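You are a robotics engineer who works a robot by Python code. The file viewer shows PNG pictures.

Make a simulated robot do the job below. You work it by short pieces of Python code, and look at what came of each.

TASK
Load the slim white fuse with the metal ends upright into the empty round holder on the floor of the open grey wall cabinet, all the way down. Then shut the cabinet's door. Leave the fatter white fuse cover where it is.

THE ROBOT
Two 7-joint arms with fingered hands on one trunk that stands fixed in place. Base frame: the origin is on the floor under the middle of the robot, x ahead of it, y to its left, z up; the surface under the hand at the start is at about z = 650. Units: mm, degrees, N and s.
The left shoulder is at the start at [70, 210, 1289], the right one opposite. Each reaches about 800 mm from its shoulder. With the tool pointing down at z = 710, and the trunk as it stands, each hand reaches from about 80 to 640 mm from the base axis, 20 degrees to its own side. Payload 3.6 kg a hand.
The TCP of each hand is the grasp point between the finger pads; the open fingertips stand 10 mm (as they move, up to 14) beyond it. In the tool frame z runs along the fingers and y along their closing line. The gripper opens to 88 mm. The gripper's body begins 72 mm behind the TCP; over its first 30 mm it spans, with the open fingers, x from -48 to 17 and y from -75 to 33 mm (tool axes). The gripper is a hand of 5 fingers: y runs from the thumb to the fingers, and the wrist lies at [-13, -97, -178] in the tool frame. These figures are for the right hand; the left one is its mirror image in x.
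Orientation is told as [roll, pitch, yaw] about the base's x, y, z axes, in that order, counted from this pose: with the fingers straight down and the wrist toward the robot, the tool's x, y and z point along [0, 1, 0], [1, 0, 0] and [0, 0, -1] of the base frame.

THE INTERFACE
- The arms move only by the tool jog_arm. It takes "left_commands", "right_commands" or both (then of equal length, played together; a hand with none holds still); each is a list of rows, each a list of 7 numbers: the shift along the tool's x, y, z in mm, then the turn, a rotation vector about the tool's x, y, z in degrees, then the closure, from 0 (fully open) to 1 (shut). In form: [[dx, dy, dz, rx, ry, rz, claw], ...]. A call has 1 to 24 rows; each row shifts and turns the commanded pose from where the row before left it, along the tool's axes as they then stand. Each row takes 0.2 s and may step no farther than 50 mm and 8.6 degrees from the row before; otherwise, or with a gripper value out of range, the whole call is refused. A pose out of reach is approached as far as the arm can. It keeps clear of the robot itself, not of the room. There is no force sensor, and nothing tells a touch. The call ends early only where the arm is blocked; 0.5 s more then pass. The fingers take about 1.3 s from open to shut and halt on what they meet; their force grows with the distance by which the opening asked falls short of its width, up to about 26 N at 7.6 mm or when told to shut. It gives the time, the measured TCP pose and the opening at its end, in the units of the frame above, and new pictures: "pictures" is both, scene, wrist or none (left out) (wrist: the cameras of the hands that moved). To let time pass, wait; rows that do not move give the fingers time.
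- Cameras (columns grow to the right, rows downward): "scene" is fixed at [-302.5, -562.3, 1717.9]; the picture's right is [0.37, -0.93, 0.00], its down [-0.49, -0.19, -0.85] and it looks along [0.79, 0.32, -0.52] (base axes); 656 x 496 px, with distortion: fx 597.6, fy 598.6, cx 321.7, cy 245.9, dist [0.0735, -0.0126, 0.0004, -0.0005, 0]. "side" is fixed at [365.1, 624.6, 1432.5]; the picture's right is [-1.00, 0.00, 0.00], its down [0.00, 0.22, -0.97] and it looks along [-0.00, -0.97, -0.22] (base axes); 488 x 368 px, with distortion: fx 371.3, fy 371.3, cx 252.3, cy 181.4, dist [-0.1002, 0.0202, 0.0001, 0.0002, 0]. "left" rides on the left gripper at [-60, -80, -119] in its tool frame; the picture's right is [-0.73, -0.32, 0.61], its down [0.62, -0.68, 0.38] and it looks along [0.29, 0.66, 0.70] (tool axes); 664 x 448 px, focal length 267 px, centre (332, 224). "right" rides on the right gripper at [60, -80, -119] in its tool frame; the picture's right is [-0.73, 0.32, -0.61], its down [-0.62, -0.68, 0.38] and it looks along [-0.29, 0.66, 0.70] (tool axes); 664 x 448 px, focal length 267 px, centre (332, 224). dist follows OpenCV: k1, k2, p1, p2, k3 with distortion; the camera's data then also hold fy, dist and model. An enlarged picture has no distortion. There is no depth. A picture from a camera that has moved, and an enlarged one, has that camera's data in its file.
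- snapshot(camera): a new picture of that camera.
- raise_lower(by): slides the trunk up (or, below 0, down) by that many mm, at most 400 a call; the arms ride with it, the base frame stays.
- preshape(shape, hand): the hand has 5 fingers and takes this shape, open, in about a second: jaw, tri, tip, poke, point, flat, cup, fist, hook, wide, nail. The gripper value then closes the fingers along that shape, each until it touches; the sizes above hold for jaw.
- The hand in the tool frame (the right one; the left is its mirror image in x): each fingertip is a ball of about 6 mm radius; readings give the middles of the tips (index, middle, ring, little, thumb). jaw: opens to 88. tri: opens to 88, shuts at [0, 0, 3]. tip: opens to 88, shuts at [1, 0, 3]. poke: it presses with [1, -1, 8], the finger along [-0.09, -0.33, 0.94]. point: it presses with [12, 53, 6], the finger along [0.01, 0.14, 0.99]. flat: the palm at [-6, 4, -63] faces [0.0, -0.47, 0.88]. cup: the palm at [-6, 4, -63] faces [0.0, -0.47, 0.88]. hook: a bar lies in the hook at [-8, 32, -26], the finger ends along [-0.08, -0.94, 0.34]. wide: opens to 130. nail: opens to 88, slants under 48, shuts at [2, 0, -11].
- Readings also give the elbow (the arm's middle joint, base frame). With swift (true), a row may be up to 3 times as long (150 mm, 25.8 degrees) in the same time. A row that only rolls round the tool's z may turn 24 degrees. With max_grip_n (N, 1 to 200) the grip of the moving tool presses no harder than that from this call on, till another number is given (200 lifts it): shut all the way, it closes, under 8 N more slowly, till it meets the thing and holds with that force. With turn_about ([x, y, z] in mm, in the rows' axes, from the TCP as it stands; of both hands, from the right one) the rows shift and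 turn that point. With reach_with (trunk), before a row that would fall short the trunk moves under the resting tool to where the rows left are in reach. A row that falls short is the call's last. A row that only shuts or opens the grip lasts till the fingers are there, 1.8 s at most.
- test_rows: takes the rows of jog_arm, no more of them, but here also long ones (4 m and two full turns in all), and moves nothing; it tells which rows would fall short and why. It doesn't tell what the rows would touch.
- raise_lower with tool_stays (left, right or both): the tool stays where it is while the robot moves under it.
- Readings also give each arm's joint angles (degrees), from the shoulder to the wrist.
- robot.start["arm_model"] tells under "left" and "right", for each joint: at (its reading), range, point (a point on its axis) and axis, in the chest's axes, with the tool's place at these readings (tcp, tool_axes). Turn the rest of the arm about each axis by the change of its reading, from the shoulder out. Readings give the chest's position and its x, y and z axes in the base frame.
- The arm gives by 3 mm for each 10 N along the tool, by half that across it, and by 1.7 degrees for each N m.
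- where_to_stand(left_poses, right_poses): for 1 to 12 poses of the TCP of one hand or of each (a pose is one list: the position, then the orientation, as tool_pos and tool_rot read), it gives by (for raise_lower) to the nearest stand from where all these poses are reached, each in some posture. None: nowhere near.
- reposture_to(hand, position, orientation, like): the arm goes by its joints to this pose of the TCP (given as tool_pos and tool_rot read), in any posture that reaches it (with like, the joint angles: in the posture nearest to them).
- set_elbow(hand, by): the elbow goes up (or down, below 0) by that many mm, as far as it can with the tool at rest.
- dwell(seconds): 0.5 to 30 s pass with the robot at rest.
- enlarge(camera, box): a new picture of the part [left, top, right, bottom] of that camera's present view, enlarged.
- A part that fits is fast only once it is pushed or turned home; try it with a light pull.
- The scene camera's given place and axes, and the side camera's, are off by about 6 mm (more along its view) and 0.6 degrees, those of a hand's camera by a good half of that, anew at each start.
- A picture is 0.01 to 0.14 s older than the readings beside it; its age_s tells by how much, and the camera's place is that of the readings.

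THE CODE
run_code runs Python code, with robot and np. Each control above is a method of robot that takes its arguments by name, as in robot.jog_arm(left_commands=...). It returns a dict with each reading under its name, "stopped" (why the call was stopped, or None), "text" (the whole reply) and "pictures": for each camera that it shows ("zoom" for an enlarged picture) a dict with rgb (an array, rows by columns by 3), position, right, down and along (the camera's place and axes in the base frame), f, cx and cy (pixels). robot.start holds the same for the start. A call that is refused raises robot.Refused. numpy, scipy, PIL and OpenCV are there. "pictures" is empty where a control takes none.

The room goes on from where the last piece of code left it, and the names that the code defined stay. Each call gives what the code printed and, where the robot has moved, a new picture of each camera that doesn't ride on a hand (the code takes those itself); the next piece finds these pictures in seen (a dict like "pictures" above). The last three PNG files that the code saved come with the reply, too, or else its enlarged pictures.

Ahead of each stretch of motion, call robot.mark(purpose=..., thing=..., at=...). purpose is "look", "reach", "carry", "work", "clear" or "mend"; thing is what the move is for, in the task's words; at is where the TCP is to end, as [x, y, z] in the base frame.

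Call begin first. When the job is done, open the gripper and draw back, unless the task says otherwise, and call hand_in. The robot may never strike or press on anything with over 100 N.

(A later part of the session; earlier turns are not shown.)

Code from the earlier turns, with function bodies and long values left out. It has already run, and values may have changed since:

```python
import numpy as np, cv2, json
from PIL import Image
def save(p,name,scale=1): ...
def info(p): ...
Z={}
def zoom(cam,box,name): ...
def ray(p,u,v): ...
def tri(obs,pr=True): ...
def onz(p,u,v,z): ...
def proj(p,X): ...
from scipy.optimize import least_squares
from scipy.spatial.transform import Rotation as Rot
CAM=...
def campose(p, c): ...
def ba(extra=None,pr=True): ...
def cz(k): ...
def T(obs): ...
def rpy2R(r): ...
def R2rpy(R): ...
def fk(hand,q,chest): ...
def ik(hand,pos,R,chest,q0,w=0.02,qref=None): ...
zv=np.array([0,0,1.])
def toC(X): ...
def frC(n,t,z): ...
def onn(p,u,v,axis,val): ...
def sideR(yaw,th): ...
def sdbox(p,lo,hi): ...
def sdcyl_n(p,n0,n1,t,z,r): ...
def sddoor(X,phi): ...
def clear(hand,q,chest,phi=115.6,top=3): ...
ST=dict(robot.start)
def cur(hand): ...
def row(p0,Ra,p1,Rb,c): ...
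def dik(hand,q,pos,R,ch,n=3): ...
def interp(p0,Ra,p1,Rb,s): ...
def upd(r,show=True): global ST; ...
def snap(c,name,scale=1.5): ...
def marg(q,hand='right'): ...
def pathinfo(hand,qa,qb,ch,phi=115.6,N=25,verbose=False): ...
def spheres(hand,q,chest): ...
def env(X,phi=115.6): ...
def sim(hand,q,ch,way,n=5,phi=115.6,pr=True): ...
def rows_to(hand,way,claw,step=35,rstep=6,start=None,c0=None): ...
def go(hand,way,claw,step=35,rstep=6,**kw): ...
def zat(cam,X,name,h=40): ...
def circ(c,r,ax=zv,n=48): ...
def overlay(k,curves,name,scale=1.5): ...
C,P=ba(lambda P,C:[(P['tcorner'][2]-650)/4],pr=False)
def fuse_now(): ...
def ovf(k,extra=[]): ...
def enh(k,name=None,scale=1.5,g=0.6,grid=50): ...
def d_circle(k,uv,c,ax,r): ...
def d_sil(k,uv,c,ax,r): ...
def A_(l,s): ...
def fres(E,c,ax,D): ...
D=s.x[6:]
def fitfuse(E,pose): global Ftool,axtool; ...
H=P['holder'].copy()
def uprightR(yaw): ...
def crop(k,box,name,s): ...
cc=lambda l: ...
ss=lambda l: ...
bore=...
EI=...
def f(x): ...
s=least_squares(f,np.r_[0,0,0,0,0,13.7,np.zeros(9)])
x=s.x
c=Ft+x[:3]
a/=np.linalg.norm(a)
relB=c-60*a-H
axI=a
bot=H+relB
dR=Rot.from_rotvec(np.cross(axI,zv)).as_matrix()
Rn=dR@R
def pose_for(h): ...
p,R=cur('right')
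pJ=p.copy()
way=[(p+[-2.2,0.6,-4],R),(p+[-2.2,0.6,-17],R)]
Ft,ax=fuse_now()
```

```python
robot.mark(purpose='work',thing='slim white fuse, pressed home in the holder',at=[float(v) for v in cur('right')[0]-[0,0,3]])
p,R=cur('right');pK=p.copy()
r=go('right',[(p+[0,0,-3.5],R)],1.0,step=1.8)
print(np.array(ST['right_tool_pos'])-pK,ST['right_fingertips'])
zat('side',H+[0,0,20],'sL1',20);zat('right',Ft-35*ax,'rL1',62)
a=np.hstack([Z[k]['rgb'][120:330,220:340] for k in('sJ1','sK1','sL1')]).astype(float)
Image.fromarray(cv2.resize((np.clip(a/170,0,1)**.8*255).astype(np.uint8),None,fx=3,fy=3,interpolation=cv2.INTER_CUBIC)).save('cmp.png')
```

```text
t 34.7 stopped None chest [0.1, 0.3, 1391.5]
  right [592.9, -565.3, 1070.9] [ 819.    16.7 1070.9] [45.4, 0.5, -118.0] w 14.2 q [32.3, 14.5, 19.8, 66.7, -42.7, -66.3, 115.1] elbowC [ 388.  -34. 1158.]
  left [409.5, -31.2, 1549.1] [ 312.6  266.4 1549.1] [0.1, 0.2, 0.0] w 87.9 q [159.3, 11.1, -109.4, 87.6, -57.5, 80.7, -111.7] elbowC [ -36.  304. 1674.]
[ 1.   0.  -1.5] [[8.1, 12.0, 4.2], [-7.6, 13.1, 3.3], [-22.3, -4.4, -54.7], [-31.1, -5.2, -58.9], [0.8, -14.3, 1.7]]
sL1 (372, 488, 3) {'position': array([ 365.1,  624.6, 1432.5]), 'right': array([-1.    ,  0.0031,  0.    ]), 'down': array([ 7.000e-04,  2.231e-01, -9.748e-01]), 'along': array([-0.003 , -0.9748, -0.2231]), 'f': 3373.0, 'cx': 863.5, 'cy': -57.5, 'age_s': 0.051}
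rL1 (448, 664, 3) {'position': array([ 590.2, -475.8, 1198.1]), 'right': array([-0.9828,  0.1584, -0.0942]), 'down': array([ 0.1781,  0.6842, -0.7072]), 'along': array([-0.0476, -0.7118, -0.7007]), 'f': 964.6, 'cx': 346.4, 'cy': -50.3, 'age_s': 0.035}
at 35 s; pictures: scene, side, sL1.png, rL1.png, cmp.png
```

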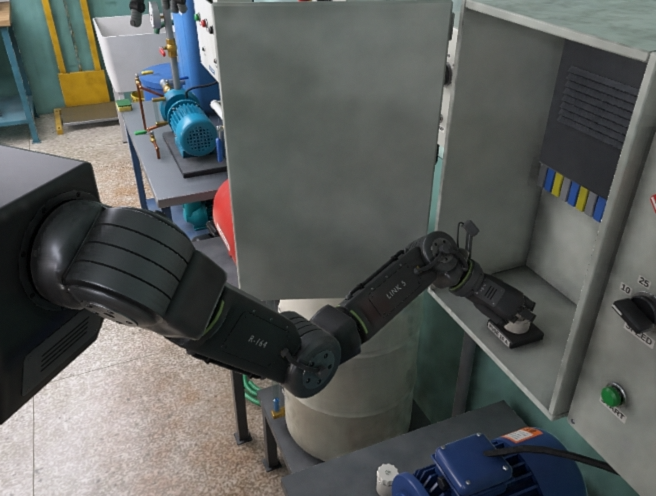

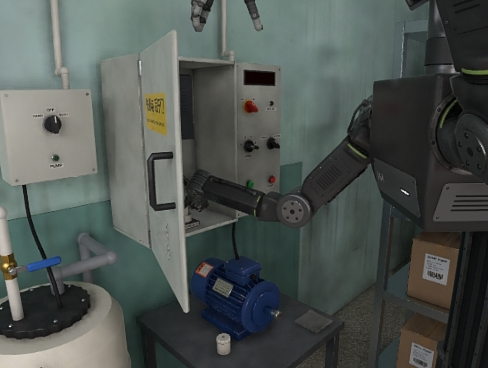

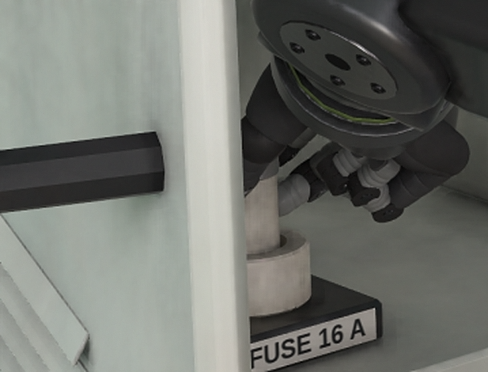

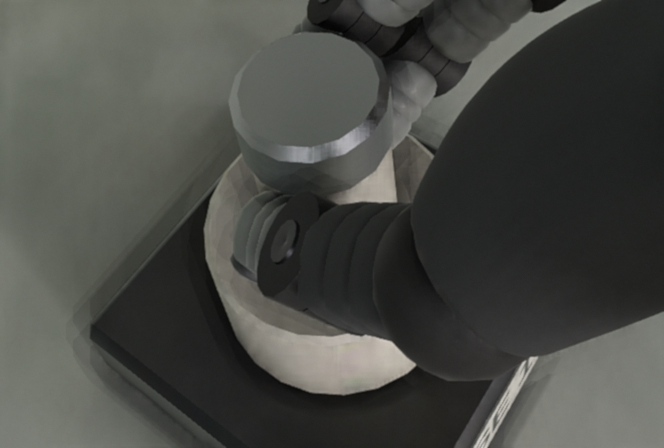

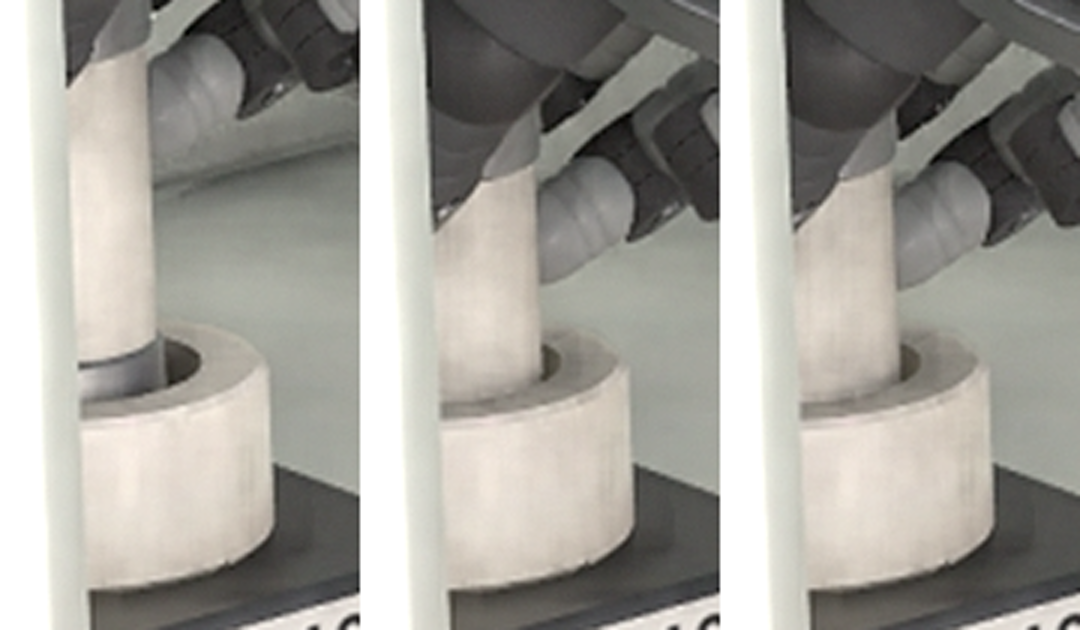

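```python
zoom('side',[125,225,205,320],'sd1');CAM['sd1']='side'
zoom('side',[125,25,205,100],'sd2');CAM['sd2']='side'
zoom('scene',[400,0,510,110],'cd1');CAM['cd1']='scene'
enh('sd1',scale=2,g=1);enh('sd2',scale=2,g=1);enh('cd1',g=1)
```

```text
sd1 (372, 488, 3) {'position': array([ 365.1,  624.6, 1432.5]), 'right': array([-1.    ,  0.0031,  0.    ]), 'down': array([ 7.000e-04,  2.231e-01, -9.748e-01]), 'along': array([-0.003 , -0.9748, -0.2231]), 'f': 1404.3, 'cx': 580.7, 'cy': -165.6, 'age_s': 0.051}
sd2 (372, 488, 3) {'position': array([ 365.1,  624.6, 1432.5]), 'right': array([-1.    ,  0.0031,  0.    ]), 'down': array([ 7.000e-04,  2.231e-01, -9.748e-01]), 'along': array([-0.003 , -0.9748, -0.2231]), 'f': 1746.2, 'cx': 664.4, 'cy': 757.8, 'age_s': 0.051}
cd1 (502, 656, 3) {'position': array([-302.5, -562.3, 1717.9]), 'right': array([ 0.3697, -0.9292,  0.    ]), 'down': array([-0.4852, -0.193 , -0.8528]), 'along': array([ 0.7924,  0.3153, -0.5222]), 'f': 2772.2, 'cx': -284.1, 'cy': 1125.0, 'age_s': 0.098}
at 35 s; pictures: sd1.png, sd2.png, cd1.png
```

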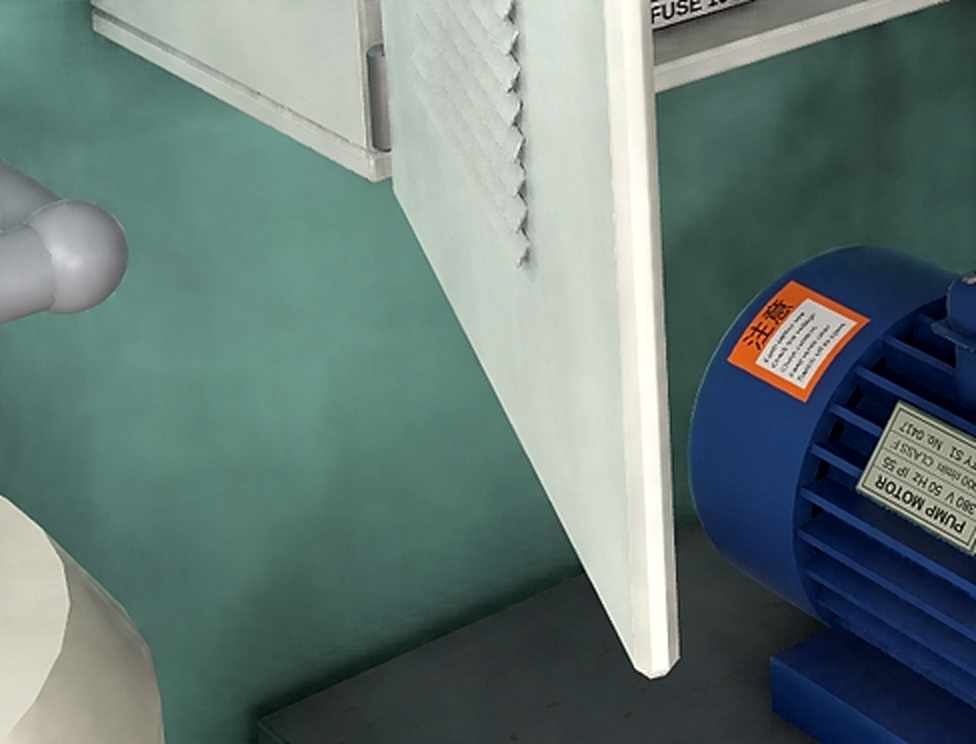

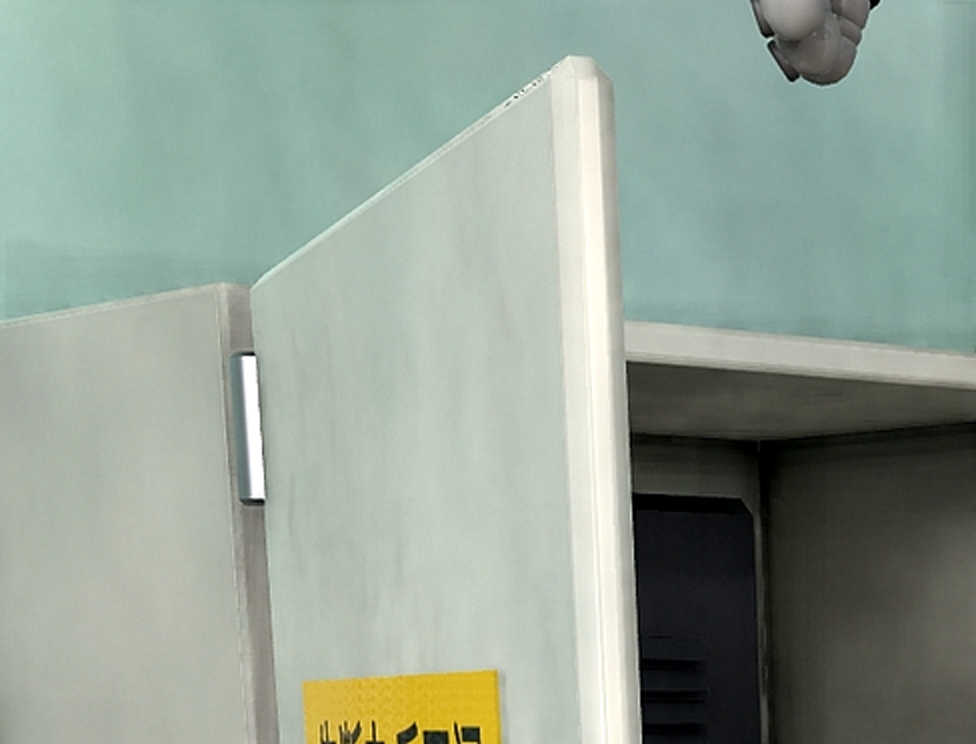

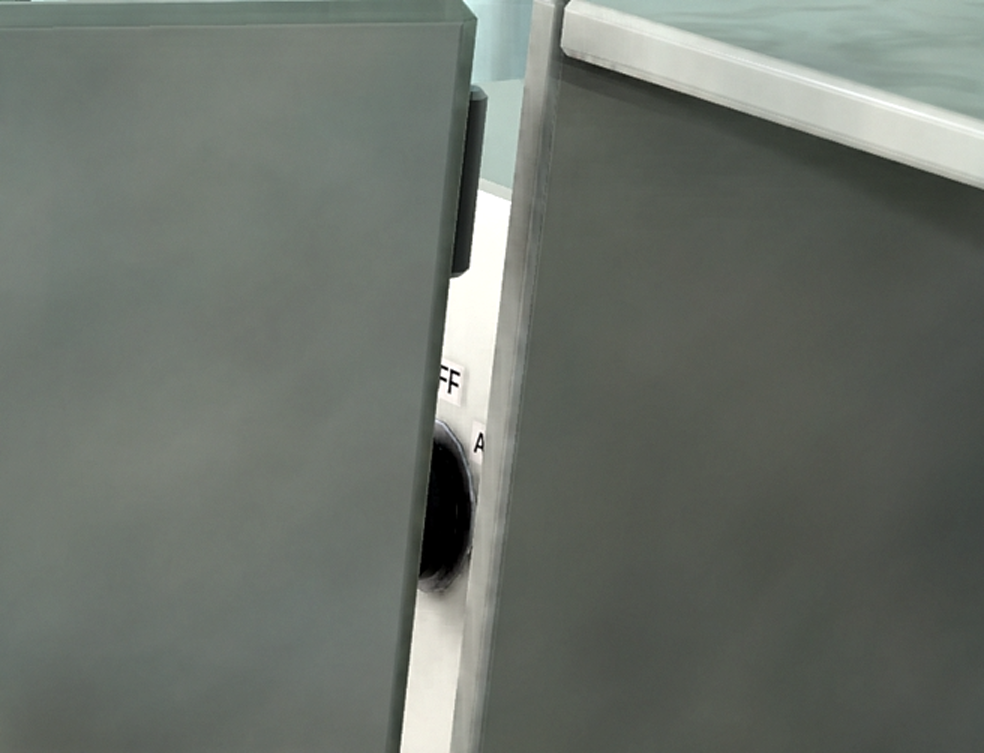

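```python
h1=T([('sd2',248/2,354/2),('cd1',470/1.5,91/1.5)]);h2=T([('sd2',255/2,502/2),('cd1',453/1.5,271/1.5)]);print('hinge',toC(h1),toC(h2))
print('cab corner top',toC(T([('sd2',228/2,284/2),('cd1',540/1.5,0)])))
for nm,k,u,v in(('outer hinge-side bottom','sd1',395/2,192/2),('outer free bottom','sd1',633/2,664/2),('inner free bottom','sd1',680/2,660/2),('free tip','sd1',656/2,679/2),('cab corner','sd1',375/2,181/2),('inner hinge-side','scene0',421,295),('inner free','scene0',241,300)):
    X=onz(cz(k),u,v,1001);print(nm,X.round(1),toC(X).round(1))
print(P['doorb'],P['doort'],P['fr'],toC(P['fr']))
dO1=onz(cz('sd1'),395/2,192/2,1002);dO2=onz(cz('sd1'),633/2,664/2,1002);dd=dO2-dO1;dd/=np.linalg.norm(dd);no=np.array([dd[1],-dd[0],0]);print(np.degrees(np.arctan2(dd[1],dd[0])))
for u,v in((280,71),(292,303)):
    X=onn(cz('s2'),u,v,no,dO1@no);print('handle foot',X.round(),((X-h1)@dd).round())
for u,v in((178,95),(189,300)):
    X=onn(cz('s2'),u,v,dd,(onn(cz('s2'),280,71,no,dO1@no))@dd);print('bar',X.round(),((X-dO1)@no).round())
print('outer face offset from hinge',(dO1-h1)@no,(dO2-h1)@no,'len',(P['doorb']-h1)@dd)
```

```text
[ 663.2 -379.4 1528.4] [0.2 0.2]
[ 664.  -379.8 1489.6] [0.3 0.3]
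hinge [ 737.90519554  198.06571655 1528.39739192] [ 738.73361597  198.35469506 1489.56565813]
[ 670.8 -391.1 1547.4] [0.7 0.7]
cab corner top [ 751.52938094  195.15612598 1547.37705005]
outer hinge-side bottom [ 659.7 -378.3 1001. ] [ 734.7  196.4 1001. ]
outer free bottom [ 510.8  -62.1 1001. ] [ 406.2  315.8 1001. ]
inner free bottom [ 498.4  -64.1 1001. ] [ 398.8  305.8 1001. ]
free tip [ 503.3  -55.1 1001. ] [ 395.9  315.6 1001. ]
cab corner [ 670.1 -388.8 1001. ] [ 749.5  196.3 1001. ]
inner hinge-side [ 654.2 -381.6 1001. ] [ 733.1  190.2 1001. ]
inner free [ 503.4  -57.6 1001. ] [ 397.8  313.8 1001. ]
[503.03030576 -58.46231328 999.99597426] [ 504.54155671  -60.26411914 1547.38240116] [ 420.86083796 -645.39855177 1001.06802418] [ 753.40043341 -161.40298167 1001.06802418]
115.21078946469494
handle foot [ 521.  -84. 1323.] 328.0
handle foot [ 521.  -82. 1223.] 330.0
bar [ 559.  -66. 1316.] 42.0
bar [ 560.  -66. 1229.] 43.0
outer face offset from hinge -2.3472146589524625 -2.347214658952443 len 358.58497706788984
at 35 s; pictures: none, as the robot has not moved
```

```python
HINGE=np.array([663.3,-379.6,0])
def dvec(phi): a=np.radians(phi);return np.array([np.cos(a),np.sin(a),0]),np.array([np.sin(a),-np.cos(a),0])
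def sddoor(X,phi):
    d,o=dvec(phi);q=X-HINGE;q=np.stack([q@d,q@o,q[...,2]],-1)
    return np.minimum(sdbox(q,[0,-14,1000],[360,-1,1548]),sdbox(q,[320,0,1213],[338,50,1333]))
print('shelf leg',onz(cz('rA0'),955/1.5,243/1.5,0).round(),onz(cz('side0'),383,368,0).round())
def hookR(psi,pitch=0): return sideR(psi,pitch)@Rot.from_rotvec([0,0,np.pi]).as_matrix()
def rollR(psi,pitch,roll): return sideR(psi,pitch)@Rot.from_rotvec([0,0,np.radians(roll)]).as_matrix()
print('y of roll -90',rollR(0,0,-90)[:,1].round(2))
TIP=np.array([-8,20,-9.]);ZC=1095
def door_pose(phi,psi,r=340,gap=6):
    d,o=dvec(phi);R=hookR(psi);return HINGE+d*r+o*gap+zv*ZC-R@TIP,R
qc=np.array(ST['right_joint angles']);ch=np.array(ST['chest position']);p,R=cur('right')
def simq(q,way,n=4):
    p,R,_=fk('right',q,ch)
    for (p1,R1) in way:
        for s in np.linspace(0,1,n+1)[1:]: q,e=dik('right',q,*interp(p,R,p1,R1,s),ch)
        J=fk('right',q,ch)[2];print(p1.round(),np.round(q).astype(int),round(e),'elb',J[3].round(),'wr',J[5].round());p,R=p1,R1
    return q
way=[(p-55*R[:,2]+[0,0,5],R),(frC(660,0,1120),rollR(-20,20,-45)),(np.array([440,-260,1110.]),rollR(0,5,-110)),(np.array([440,-100,1095.]),rollR(15,0,-170)),door_pose(115.5,15,r=385,gap=20),door_pose(115.5,15)]
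arc=[door_pose(phi,np.interp(phi,[115.5,225.2],[15,-45])) for phi in np.linspace(115.5,225.2,12)[1:]]
q=simq(qc,way+arc)
rows=[];pa,Ra=p,R
for pb,Rb in way+arc: rows.append(row(pa,Ra,pb,Rb,0));pa,Ra=pb,Rb
print(robot.test_rows(right_commands=rows)['text'])
```

```text
shelf leg [-1015. -1962.     0.] [ -347. -1071.     0.]
y of roll -90 [ 0. -0.  1.]
[ 558. -547. 1115.] [ 27  13  21  84 -40 -75 107] 0 elb [ 230. -285. 1141.] wr [ 484. -399. 1231.]
[ 468. -465. 1120.] [-15  15  14 109 -75 -37 130] 0 elb [  19. -293. 1100.] wr [ 307. -343. 1108.]
[ 440. -260. 1110.] [ -24   35  -11  105 -148  -46  151] 0 elb [  -7. -378. 1146.] wr [ 255. -305. 1039.]
[ 440. -100. 1095.] [  -2   49  -40  113 -164  -19  118] 2 elb [  84. -426. 1175.] wr [ 293. -240. 1090.]
[ 529.  -40. 1087.] [  22   39  -56  100 -164   -9  114] 0 elb [ 179. -381. 1162.] wr [ 383. -180. 1100.]
[ 536.  -87. 1087.] [  24   45  -57   98 -163  -15  117] 0 elb [ 178. -409. 1186.] wr [ 389. -227. 1100.]
[ 483. -117. 1087.] [   4   48  -41  110 -161  -11  108] 0 elb [ 105. -423. 1174.] wr [ 324. -243. 1100.]
[ 436. -156. 1087.] [ -16   48  -26  118 -160  -11  102] 0 elb [  36. -429. 1180.] wr [ 265. -265. 1100.]
[ 395. -202. 1087.] [ -33   48  -13  123 -159  -16   99] 0 elb [ -22. -432. 1201.] wr [ 215. -295. 1100.]
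[ 363. -253. 1087.] [ -47   48   -1  124 -157  -22   98] 0 elb [ -64. -434. 1231.] wr [ 175. -329. 1100.]
[ 340. -309. 1087.] [ -58   47    8  122 -155  -28   99] 0 elb [ -91. -435. 1257.] wr [ 146. -366. 1100.]
[ 327. -368. 1087.] [ -64   46   16  118 -153  -33  102] 0 elb [-104. -435. 1275.] wr [ 128. -406. 1100.]
[ 325. -427. 1087.] [ -65   46   21  112 -150  -36  105] 0 elb [-106. -437. 1282.] wr [ 123. -446. 1100.]
[ 332. -485. 1087.] [ -64   48   24  106 -147  -37  108] 0 elb [ -97. -443. 1280.] wr [ 130. -485. 1100.]
[ 349. -541. 1087.] [ -59   50   25   98 -145  -36  110] 0 elb [ -78. -451. 1272.] wr [ 148. -521. 1100.]
[ 376. -592. 1087.] [ -50   53   23   90 -142  -33  112] 0 elb [ -49. -460. 1259.] wr [ 177. -553. 1100.]
[ 412. -637. 1087.] [ -38   56   17   80 -140  -30  113] 0 elb [ -10. -467. 1245.] wr [ 217. -580. 1100.]
every row is in reach
right fingertips at the last pose, as now bent (base frame): [[423.0, -631.0, 1076.0], [423.0, -629.0, 1091.0], [370.0, -600.0, 1106.0], [366.0, -598.0, 1115.0], [402.0, -648.0, 1083.0]]
at 35 s; pictures: scene, side
```

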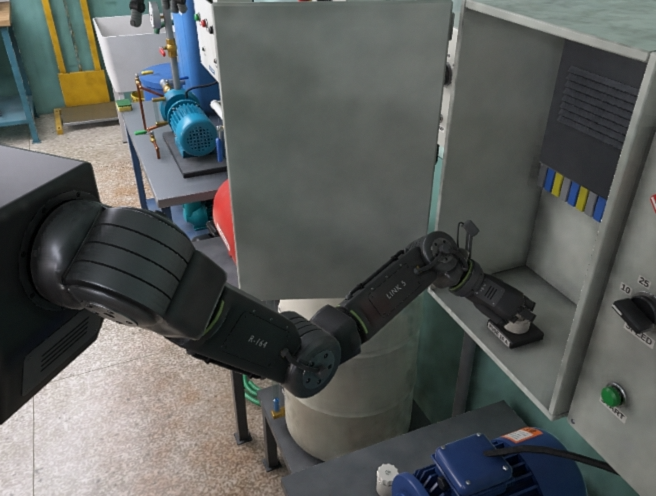

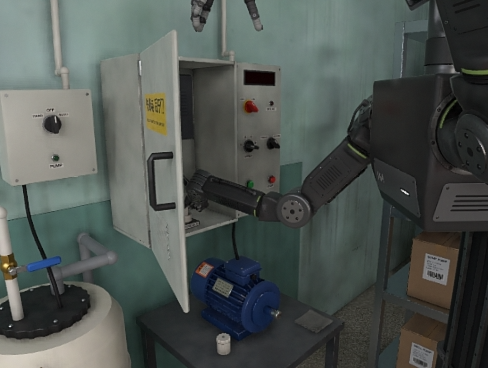

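```python
p,R=cur('right')
Wp=frC(640,-10,1130);Rp=rollR(-18,22,-40)
robot.mark(purpose='clear',thing='slim white fuse',at=[float(v) for v in Wp])
p1=p+[0,0,1.5]
rows=[row(p,R,p1,R,1.0),[0,0,0,0,0,0,0.42]]
rows+=rows_to('right',[(p1-18*R[:,2],R),(p1-60*R[:,2],R),(Wp,Rp)],[0.42,0.42,0.42],step=[9,21,30],rstep=7.5,start=(p1,R))
print(len(rows),robot.test_rows(right_commands=rows)['text'][:80])
r=upd(robot.jog_arm(right_commands=rows))
zat('scene',H+[0,0,15],'cM1',41);zat('side',H+[0,0,20],'sM1',20)
Fs=H+[0,0,38]
for k in('cM1','sM1'): overlay(k,[(circ(Fs-[0,0,1.7],11.56),(255,0,0)),(circ(H,14),(255,255,0))],'ov_'+k+'.png')
snap('right','rM0');
```

```text
14 every row is in reach
right fingertips at the last pose, as now bent (base frame
t 39.2 stopped None chest [1.7, -1.0, 1391.4]
  right [446.7, -456.0, 1127.4] [ 638.3   -8.8 1127.4] [61.8, -36.4, -90.2] w 51.6 q [-19.7, 12.5, 16.1, 117.6, -63.9, -37.6, 121.7] elbowC [ 195. -203. 1100.]
  left [410.4, -31.3, 1548.2] [ 313.3  267.  1548.2] [0.1, 0.2, 0.0] w 87.9 q [159.1, 11.0, -109.4, 87.1, -57.5, 80.9, -112.0] elbowC [ -38.  306. 1672.]
cM1 (502, 656, 3) {'position': array([-302.5, -562.3, 1717.9]), 'right': array([ 0.3697, -0.9292,  0.    ]), 'down': array([-0.4852, -0.193 , -0.8528]), 'along': array([ 0.7924,  0.3153, -0.5222]), 'f': 3666.2, 'cx': -868.0, 'cy': -132.8, 'age_s': 0.098}
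sM1 (372, 488, 3) {'position': array([ 365.1,  624.6, 1432.5]), 'right': array([-1.    ,  0.0031,  0.    ]), 'down': array([ 7.000e-04,  2.231e-01, -9.748e-01]), 'along': array([-0.003 , -0.9748, -0.2231]), 'f': 3373.0, 'cx': 863.5, 'cy': -57.5, 'age_s': 0.118}
at 39 s; pictures: scene, side, ov_cM1.png, ov_sM1.png, rM0.png
```

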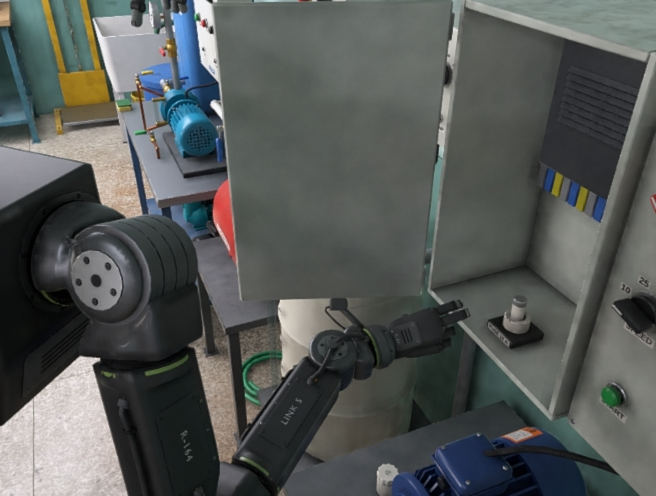

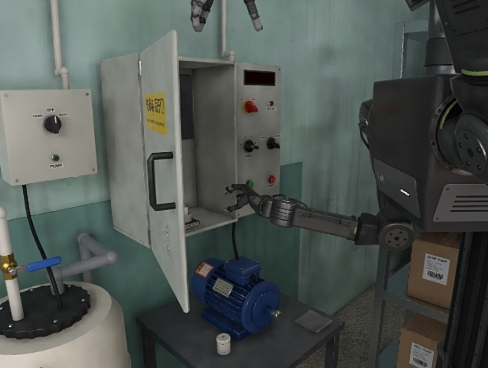

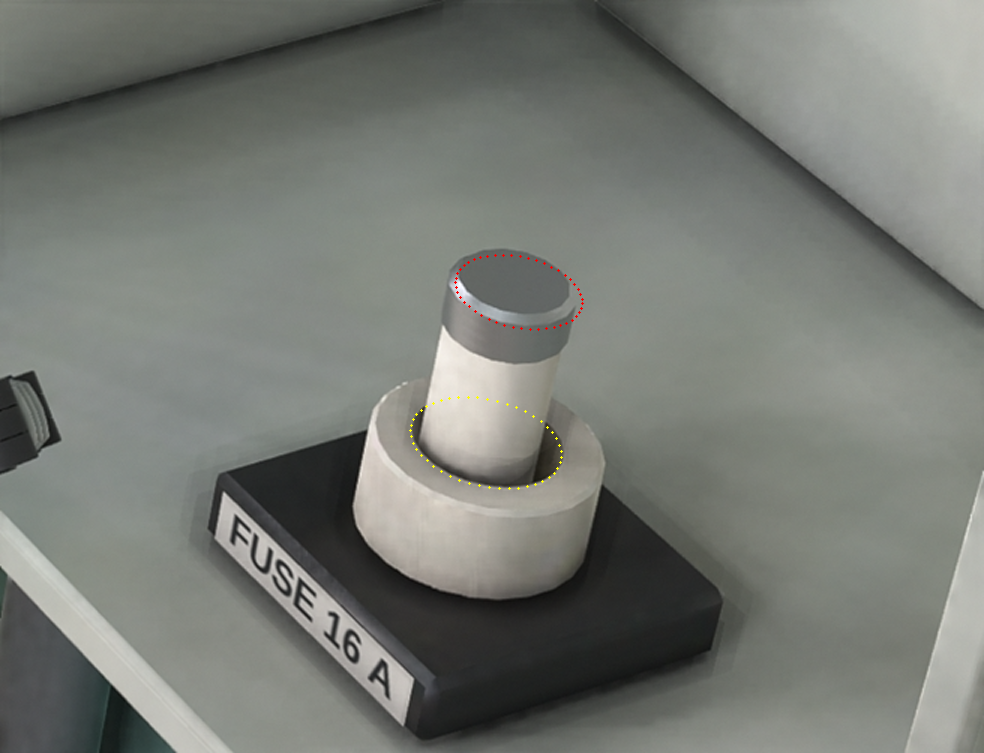

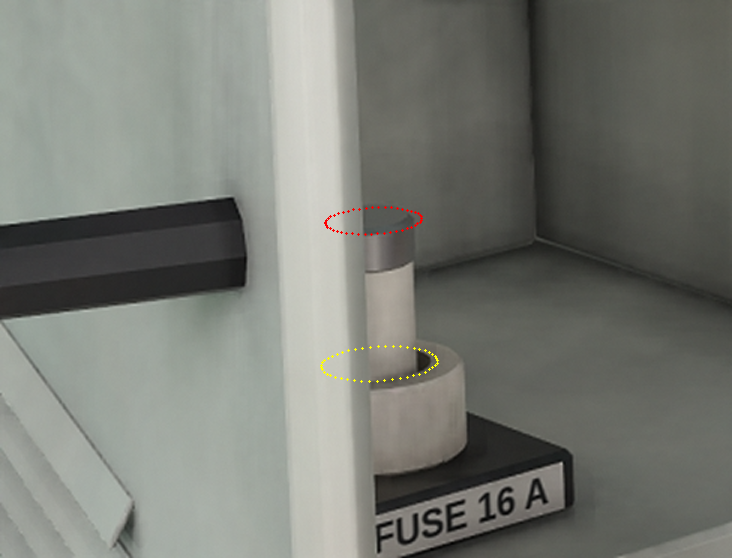

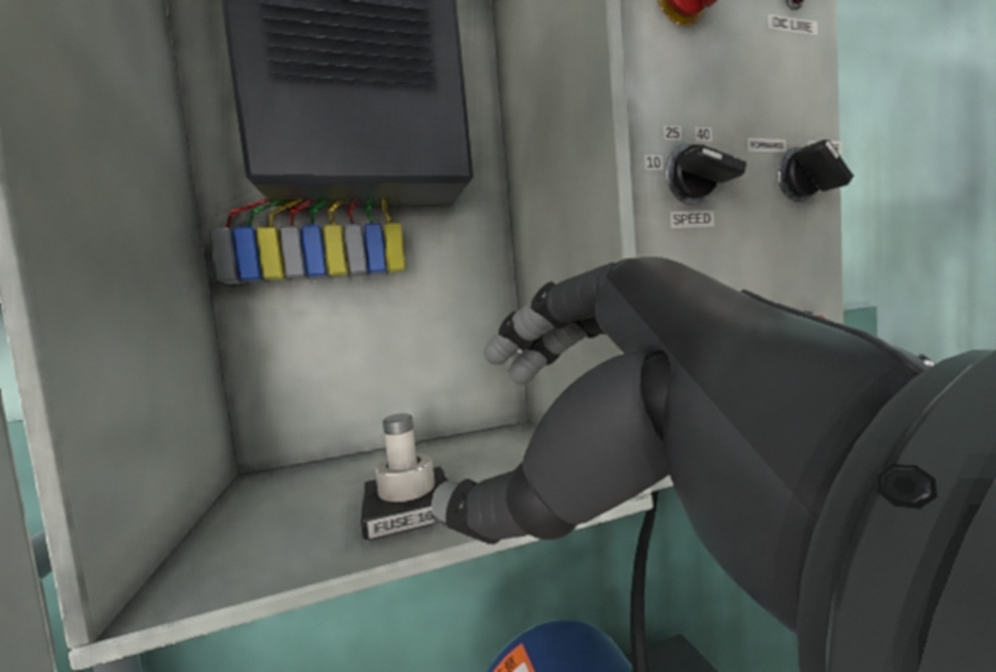

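```python
robot.mark(purpose='reach',thing="cabinet's door",at=[float(v) for v in door_pose(115.5,15)[0]])
r=upd(robot.preshape(shape='hook',hand='right'));print(r['right_fingertips'])
snap('right','rN0');p,R=cur('right');zat('scene',p-50*R[:,2],'cN1',55);zat('side',p-50*R[:,2],'sN1',35)
print('start button',toC(T([('scene0',613,397),('side0',249,185)])),'speed knob',toC(T([('scene0',625,312),('side0',252,147)])))
```

```text
t 40.8 stopped None chest [1.9, -1.1, 1391.4]
  right [446.5, -456.3, 1127.4] [ 638.3   -9.2 1127.4] [62.0, -36.2, -90.3] w 39.8 q [-19.8, 12.5, 16.2, 117.6, -63.9, -37.6, 121.8] elbowC [ 195. -203. 1100.]
  left [410.1, -31.5, 1548.2] [ 313.2  266.6 1548.2] [0.1, 0.2, 0.0] w 87.9 q [159.2, 11.0, -109.4, 87.2, -57.4, 80.9, -112.0] elbowC [ -38.  306. 1672.]
[[6.9, 30.4, -13.2], [-9.6, 35.0, -7.0], [-23.8, 26.7, -13.1], [-40.3, 21.2, -24.0], [40.7, 42.3, -35.9]]
cN1 (502, 656, 3) {'position': array([-302.5, -562.3, 1717.9]), 'right': array([ 0.3697, -0.9292,  0.    ]), 'down': array([-0.4852, -0.193 , -0.8528]), 'along': array([ 0.7924,  0.3153, -0.5222]), 'f': 2703.3, 'cx': -141.4, 'cy': -78.0, 'age_s': 0.092}
sN1 (372, 488, 3) {'position': array([ 365.1,  624.6, 1432.5]), 'right': array([-1.    ,  0.0031,  0.    ]), 'down': array([ 7.000e-04,  2.231e-01, -9.748e-01]), 'along': array([-0.003 , -0.9748, -0.2231]), 'f': 1940.8, 'cx': 306.0, 'cy': 114.6, 'age_s': 0.112}
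[ 380.1 -702.6 1116.5] [1.9 1.9]
[ 370.  -682.8 1259.6] [0.6 0.6]
start button [ 764.81280597 -230.74683437 1116.48788629] speed knob [ 743.69808014 -223.76895165 1259.63157685]
at 41 s; pictures: scene, side, rN0.png, cN1.png, sN1.png
```

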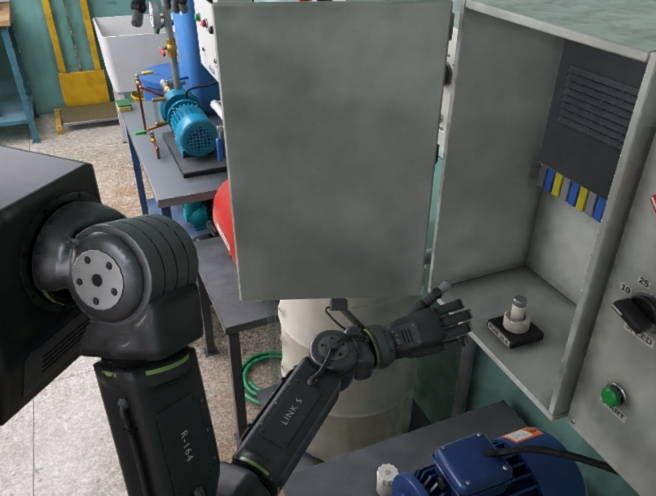

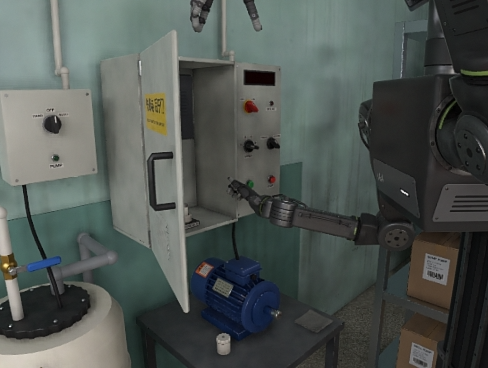

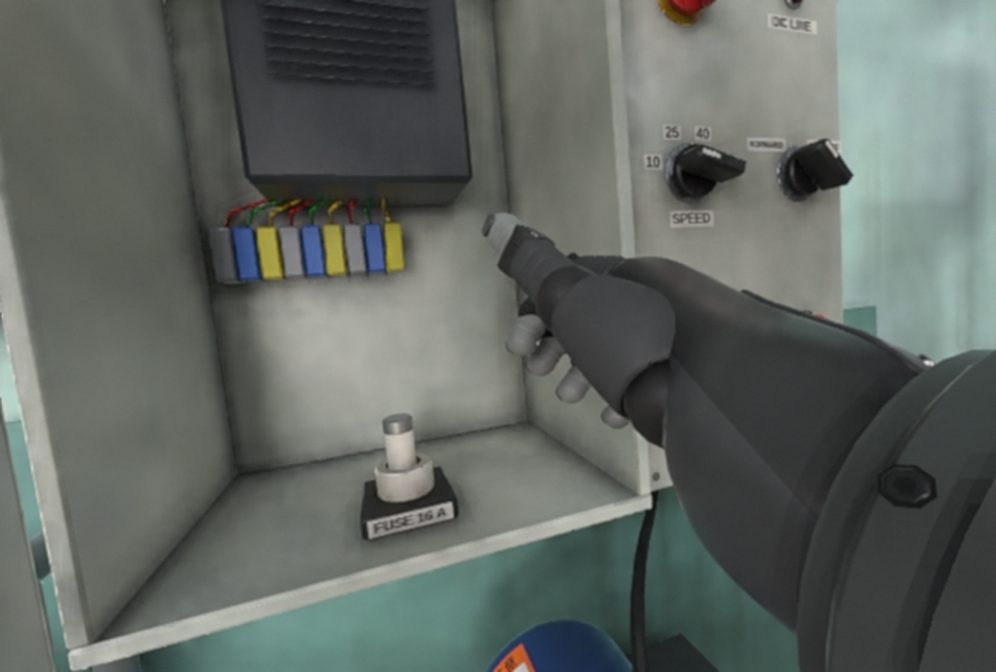

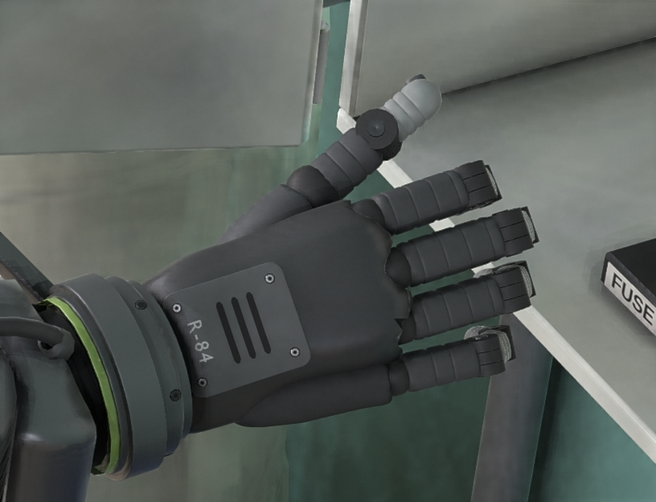

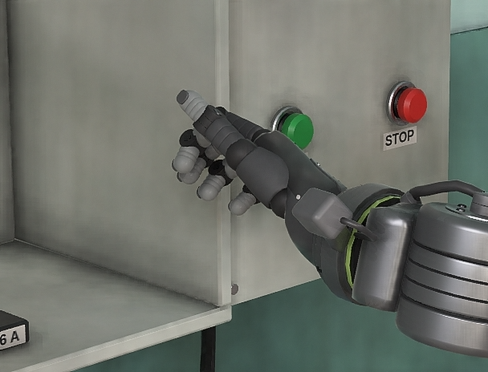

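```python
p,R=cur('right')
TH=[]
for obs,rad in(([('cN1',377,130),('sN1',207,120),('rN0',525/1.5,248/1.5)],9),([('cN1',310,185),('sN1',243,153),('rN0',562/1.5,292/1.5)],10),([('sN1',263,175),('rN0',612/1.5,335/1.5)],14),([('sN1',284,205),('rN0',655/1.5,402/1.5)],12)):
    X=T(obs);TH.append((R.T@(X-p),rad));print('  tool',TH[-1][0].round(1))
tips=np.array(ST['right_fingertips'])
FING=[(t,6.3) for t in tips[:4]]+[(t+[1,14,-5],7.5) for t in tips[:4]]
BODY=TH+[(tips[4],7),(np.array([-6,14,-75.]),16),(np.array([-32,10,-78.]),16),(np.array([-13,-25,-100.]),26),(np.array([-13,-55,-130.]),40),(np.array([-13,-97,-178.]),48),(np.array([60,-80,-119.]),20)]
Bt=np.array([[0,.75,.66],[0,-.66,.75],[1,0,0]]);Bt/=np.linalg.norm(Bt,axis=1)[:,None]
def hR(gam,al=15):
    g=np.radians(gam);a=np.radians(al);u=np.array([np.cos(g)*np.cos(a),np.sin(g)*np.cos(a),-np.sin(a)]);w=np.array([np.sin(g),-np.cos(g),0])
    return np.array([u,w,np.cross(u,w)]).T@Bt
def dpose(phi,gam,r,gap=0,zc=1100,al=15):
    d,o=dvec(phi);R=hR(gam,al);cen=R@tips[:4].mean(0)
    so=min((R@f)@o-rad for f,rad in FING)
    return HINGE+d*(r-cen@d)+o*(-1+gap-so)+zv*(zc-cen[2]),R
def dinfo(p,R,phi):
    d,o=dvec(phi)
    b=min((float(sddoor((p+R@f)[None],phi)[0])-rad,i) for i,(f,rad) in enumerate(BODY))
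    t=[(round(float((p+R@f-HINGE)@d)),round(float((p+R@f-HINGE)@o+1-6.3))) for f in tips[:4]]
    return (round(b[0]),b[1]),t
for gam in(15,5,-5):
    for rr in(346,341):
        print(gam,rr,dinfo(*dpose(115.5,gam,rr),115.5))
qc=np.array(ST['right_joint angles']);ch=np.array(ST['chest position'])
PH=np.linspace(115.5,225.2,12)
gamf=lambda ph:np.interp(ph,[115.5,150,185,225.2],[8,12,8,-2]);rf=lambda ph:np.interp(ph,[115.5,135,160,225.2],[343,339,330,322])
arc=[dpose(ph,gamf(ph),rf(ph)) for ph in PH]
for ph,a in zip(PH,arc): print(round(ph),dinfo(*a,ph))
way=[(np.array([435,-260,1115.]),hR(0,18)@Rot.from_rotvec(Bt[0]*np.radians(60)).as_matrix()),(np.array([445,-60,1100.]),hR(8)),dpose(115.5,8,385,gap=12),dpose(115.5,8,343,gap=10)]
print(np.degrees(np.linalg.norm(Rot.from_matrix(R.T@way[0][1]).as_rotvec())),np.degrees(np.linalg.norm(Rot.from_matrix(R.T@way[1][1]).as_rotvec())))
q=simq(qc,way+arc)
rows=[];pa,Ra=p,R
for pb,Rb in way+arc: rows.append(row(pa,Ra,pb,Rb,0));pa,Ra=pb,Rb
print(robot.test_rows(right_commands=rows)['text'])
```

```text
[ 423.4 -448.5 1186.5] [1.1 1.5 1.7]
  tool [ 35.3  28.7 -45. ]
[ 404.7 -431.5 1171.7] [0.9 1.1 1.8]
  tool [ 24.7   6.3 -60.6]
[ 392.1 -421.1 1161.6] [0.8 0.8]
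  tool [ 16.9  -8.  -70.8]
[ 380.7 -399.5 1151.3] [1.5 1.5]
  tool [ 15.4 -31.5 -83. ]
15 346 ((6, 0), [(347, 1), (344, 12), (344, 6), (349, 0)])
15 341 ((2, 0), [(342, 1), (339, 12), (339, 6), (344, 0)])
5 346 ((9, 4), [(348, 1), (342, 11), (344, 5), (350, 0)])
5 341 ((4, 4), [(343, 1), (337, 11), (339, 5), (345, 0)])
-5 346 ((11, 4), [(348, 0), (341, 9), (344, 3), (351, 0)])
-5 341 ((7, 4), [(343, 0), (336, 9), (339, 3), (346, 0)])
116 ((6, 4), [(345, 1), (340, 11), (341, 5), (347, 0)])
125 ((6, 4), [(343, 0), (337, 10), (339, 4), (346, 0)])
135 ((6, 4), [(342, 0), (334, 9), (336, 3), (344, 0)])
145 ((6, 0), [(338, 0), (329, 7), (333, 2), (341, 0)])
155 ((5, 0), [(335, 0), (325, 5), (329, 1), (337, 1)])
165 ((8, 0), [(333, 0), (322, 3), (327, 0), (335, 1)])
175 ((14, 0), [(332, 1), (320, 2), (326, 0), (334, 3)])
185 ((21, 0), [(331, 2), (319, 1), (325, 0), (332, 4)])
195 ((28, 0), [(329, 4), (318, 0), (325, 0), (330, 6)])
205 ((34, 4), [(328, 6), (318, 0), (324, 2), (328, 8)])
215 ((36, 4), [(326, 8), (318, 0), (323, 3), (326, 10)])
225 ((37, 4), [(324, 10), (318, 0), (322, 4), (324, 12)])
97.29992002296524 145.90768327558243
[ 435. -260. 1115.] [ -3  57 -27 140  -8 -69  35] 0 elb [  87. -459. 1213.] wr [ 275. -236. 1237.]
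[ 445.  -60. 1100.] [ 17  20 -68 119 -48 -81 -21] 8 elb [ 169. -291. 1112.] wr [ 256.  -16. 1162.]
[ 506.  -54. 1087.] [ 22  17 -64 108 -44 -76 -19] 0 elb [ 196. -275. 1119.] wr [ 317.  -10. 1148.]
[ 522.  -93. 1087.] [ 23  23 -62 110 -40 -72 -18] 0 elb [ 196. -307. 1128.] wr [ 333.  -49. 1148.]
[ 513.  -97. 1087.] [ 22  24 -62 111 -41 -73 -18] 0 elb [ 190. -313. 1128.] wr [ 324.  -54. 1148.]
[ 462. -128. 1087.] [ 15  33 -63 123 -44 -74 -16] 0 elb [ 154. -355. 1134.] wr [ 273.  -88. 1148.]
[ 417. -168. 1087.] [  8  44 -63 131 -48 -74 -11] 0 elb [ 118. -403. 1157.] wr [ 227. -132. 1148.]
[ 382. -215. 1087.] [  2  57 -63 137 -52 -71  -2] 0 elb [  90. -452. 1203.] wr [ 191. -183. 1148.]
[ 355. -267. 1087.] [ -4  70 -62 139 -57 -70  11] 0 elb [  74. -489. 1262.] wr [ 164. -234. 1148.]
[ 336. -322. 1087.] [ -9  82 -63 139 -62 -71  25] 0 elb [  73. -509. 1322.] wr [ 146. -286. 1148.]
[ 326. -378. 1087.] [-11  92 -64 135 -66 -72  40] 0 elb [  79. -517. 1373.] wr [ 137. -338. 1148.]
[ 326. -434. 1087.] [-12  98 -65 129 -69 -71  53] 0 elb [  86. -517. 1407.] wr [ 137. -390. 1148.]
[ 334. -489. 1087.] [-11 101 -65 122 -68 -68  63] 0 elb [  89. -515. 1424.] wr [ 148. -437. 1148.]
[ 352. -540. 1087.] [-10 102 -63 113 -68 -63  70] 0 elb [  90. -515. 1428.] wr [ 168. -480. 1148.]
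[ 378. -587. 1087.] [ -8 100 -60 104 -68 -56  76] 0 elb [  89. -516. 1421.] wr [ 197. -519. 1148.]
[ 411. -629. 1087.] [ -6  96 -55  94 -69 -46  79] 0 elb [  88. -517. 1400.] wr [ 233. -553. 1148.]
every row is in reach
right fingertips at the last pose, as now bent (base frame): [[424.0, -601.0, 1077.0], [435.0, -603.0, 1091.0], [430.0, -603.0, 1107.0], [423.0, -598.0, 1126.0], [411.0, -576.0, 1046.0]]
at 41 s; pictures: scene, side
```

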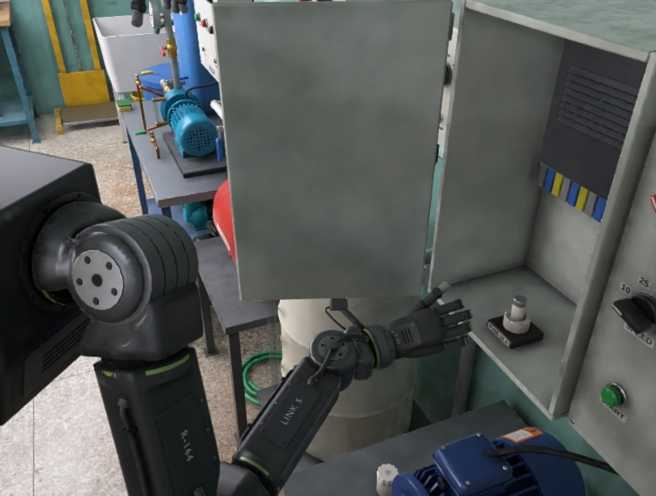

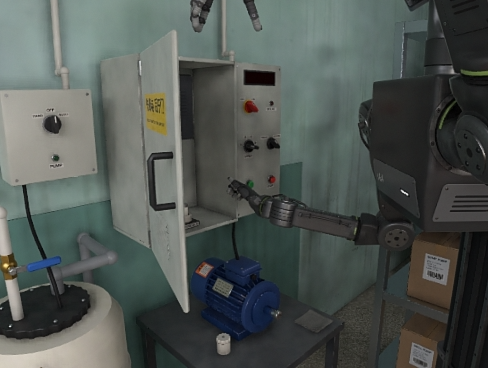

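```python
AL=10;ZC=1070
def rbest(ph,gam,cl=7,rmin=322):
    for rr in np.arange(rmin,352,1.):
        if dinfo(*dpose(ph,gam,rr,zc=ZC,al=AL),ph)[0][0]>=cl: return rr
    return 352
gamf=lambda ph:np.interp(ph,[115.5,140,165,195,225.2],[12,24,26,14,-2])
for ph in PH: print(round(ph),gamf(ph).round(),rbest(ph,gamf(ph)),dinfo(*dpose(ph,gamf(ph),rbest(ph,gamf(ph)),zc=ZC,al=AL),ph))
arc=[dpose(ph,gamf(ph),rbest(ph,gamf(ph)),zc=ZC,al=AL) for ph in PH]
R1=hR(25,AL);pE,RE=dpose(115.5,12,385,gap=12,zc=ZC,al=AL)
pm,Rm=interp(p,R,np.array([450,-85,1075.]),R1,.5)
way=[(pm+[-5,0,-10],Rm),(np.array([450,-85,1070.]),R1),(np.array([468,-48,1064.]),hR(20,AL)),(pE,RE),dpose(115.5,12,345,gap=10,zc=ZC,al=AL)]
q=simq(qc,way+arc[1:])
rows=rows_to('right',way,0.0,step=[35,35,25,22,14],rstep=8.4);print(len(rows))
pa,Ra=p,R
for rw in rows:
    pa=pa+Ra@np.array(rw[:3]);Ra=Ra@Rot.from_rotvec(np.radians(rw[3:6])).as_matrix()
    X=np.array([pa+Ra@f for f,_ in FING+BODY]);rad=np.array([r_ for _,r_ in FING+BODY])
    print(pa.round(),min((round(float((v-rad).min())),k) for k,v in env(X,115.5).items()),end='; ')
```

```text
116 12.0 347.0 ((7, 0), [(348, 5), (344, 15), (345, 7), (351, 0)])
125 17.0 345.0 ((7, 0), [(346, 5), (341, 14), (343, 6), (350, 0)])
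135 22.0 343.0 ((7, 0), [(344, 4), (339, 13), (341, 6), (348, 0)])
145 24.0 341.0 ((7, 0), [(342, 4), (336, 12), (339, 5), (347, 0)])
155 25.0 339.0 ((7, 0), [(341, 3), (333, 10), (337, 3), (346, 0)])
165 26.0 337.0 ((7, 0), [(339, 2), (330, 8), (335, 2), (344, 0)])
175 22.0 322.0 ((7, 0), [(324, 1), (314, 4), (320, 0), (330, 0)])
185 18.0 322.0 ((15, 1), [(324, 2), (313, 3), (321, 0), (330, 3)])
195 14.0 322.0 ((23, 0), [(324, 3), (314, 1), (321, 0), (329, 5)])
205 9.0 322.0 ((31, 4), [(324, 5), (314, 0), (322, 1), (328, 8)])
215 3.0 322.0 ((34, 4), [(323, 7), (315, 0), (322, 3), (327, 12)])
225 -2.0 322.0 ((34, 4), [(323, 9), (317, 0), (323, 5), (325, 14)])
[ 443. -271. 1091.] [ -27   14   -6  114 -124  -31  106] 0 elb [ -38. -280. 1112.] wr [ 246. -230. 1063.]
[ 450.  -85. 1070.] [ -27  -16  -12  120 -162   18   50] 0 elb [ -39. -119. 1119.] wr [ 253. -100. 1115.]
[ 468.  -48. 1064.] [ -26  -23  -12  112 -164   13   42] 19 elb [ -27.  -84. 1128.] wr [ 264.  -64. 1096.]
[ 511.  -54. 1056.] [ -17  -23   -3  103 -164    8   36] 67 elb [  16.  -89. 1114.] wr [ 306.  -91. 1069.]
[ 527.  -91. 1056.] [ -13  -23    1  104 -164   12   40] 49 elb [  36.  -90. 1110.] wr [ 326. -110. 1081.]
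[ 467. -124. 1056.] [ -25  -21   -5  116 -161   15   47] 0 elb [ -22.  -99. 1120.] wr [ 270. -112. 1101.]
[ 424. -164. 1056.] [ -32   -6   -5  124 -151   15   51] 0 elb [ -66. -177. 1118.] wr [ 226. -168. 1101.]
[ 387. -210. 1056.] [ -39    9   -2  128 -142   10   55] 0 elb [ -98. -258. 1139.] wr [ 190. -224. 1101.]
[ 358. -263. 1056.] [ -47   24    2  128 -134   -1   60] 0 elb [-114. -337. 1181.] wr [ 161. -279. 1101.]
[ 339. -319. 1056.] [ -56   40    6  125 -129  -14   68] 0 elb [-107. -409. 1238.] wr [ 142. -338. 1101.]
[ 340. -379. 1056.] [ -60   45   12  121 -127  -19   74] 0 elb [ -98. -431. 1260.] wr [ 143. -384. 1101.]
[ 337. -435. 1056.] [ -63   49   17  115 -126  -24   80] 0 elb [ -92. -445. 1279.] wr [ 140. -426. 1101.]
[ 344. -489. 1056.] [ -63   52   20  109 -124  -26   85] 0 elb [ -79. -457. 1287.] wr [ 147. -466. 1101.]
[ 358. -540. 1056.] [ -59   54   21  102 -121  -25   87] 0 elb [ -64. -463. 1280.] wr [ 165. -499. 1101.]
[ 381. -587. 1056.] [ -51   55   20   95 -118  -22   88] 0 elb [ -42. -467. 1266.] wr [ 192. -528. 1101.]
[ 412. -628. 1056.] [ -39   56   15   86 -116  -18   87] 0 elb [ -10. -469. 1247.] wr [ 230. -552. 1101.]
26
[ 446. -436. 1123.] (141, 'cable'); [ 446. -415. 1119.] (155, 'cable'); [ 445. -394. 1115.] (170, 'cable'); [ 445. -374. 1111.] (163, 'door'); [ 445. -353. 1107.] (150, 'door'); [ 444. -333. 1103.] (137, 'door'); [ 444. -312. 1099.] (125, 'door'); [ 444. -291. 1095.] (114, 'door'); [ 443. -271. 1091.] (104, 'door'); [ 444. -250. 1089.] (94, 'door'); [ 445. -229. 1086.] (85, 'door'); [ 446. -209. 1084.] (77, 'door'); [ 446. -188. 1082.] (66, 'door'); [ 447. -168. 1079.] (54, 'door'); [ 448. -147. 1077.] (43, 'door'); [ 448. -126. 1075.] (32, 'door'); [ 449. -106. 1072.] (28, 'door'); [ 450.  -85. 1070.] (32, 'door'); [ 459.  -66.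 1067.] (33, 'door'); [ 468.  -48. 1064.] (43, 'door'); [ 482.  -50. 1061.] (34, 'door'); [ 497.  -52. 1058.] (28, 'door'); [ 511.  -54. 1056.] (28, 'door'); [ 516.  -66. 1056.] (17, 'door'); [ 521.  -78. 1056.] (11, 'door'); [ 527.  -91. 1056.] (5, 'door');
at 41 s; pictures: none, as the robot has not moved
```

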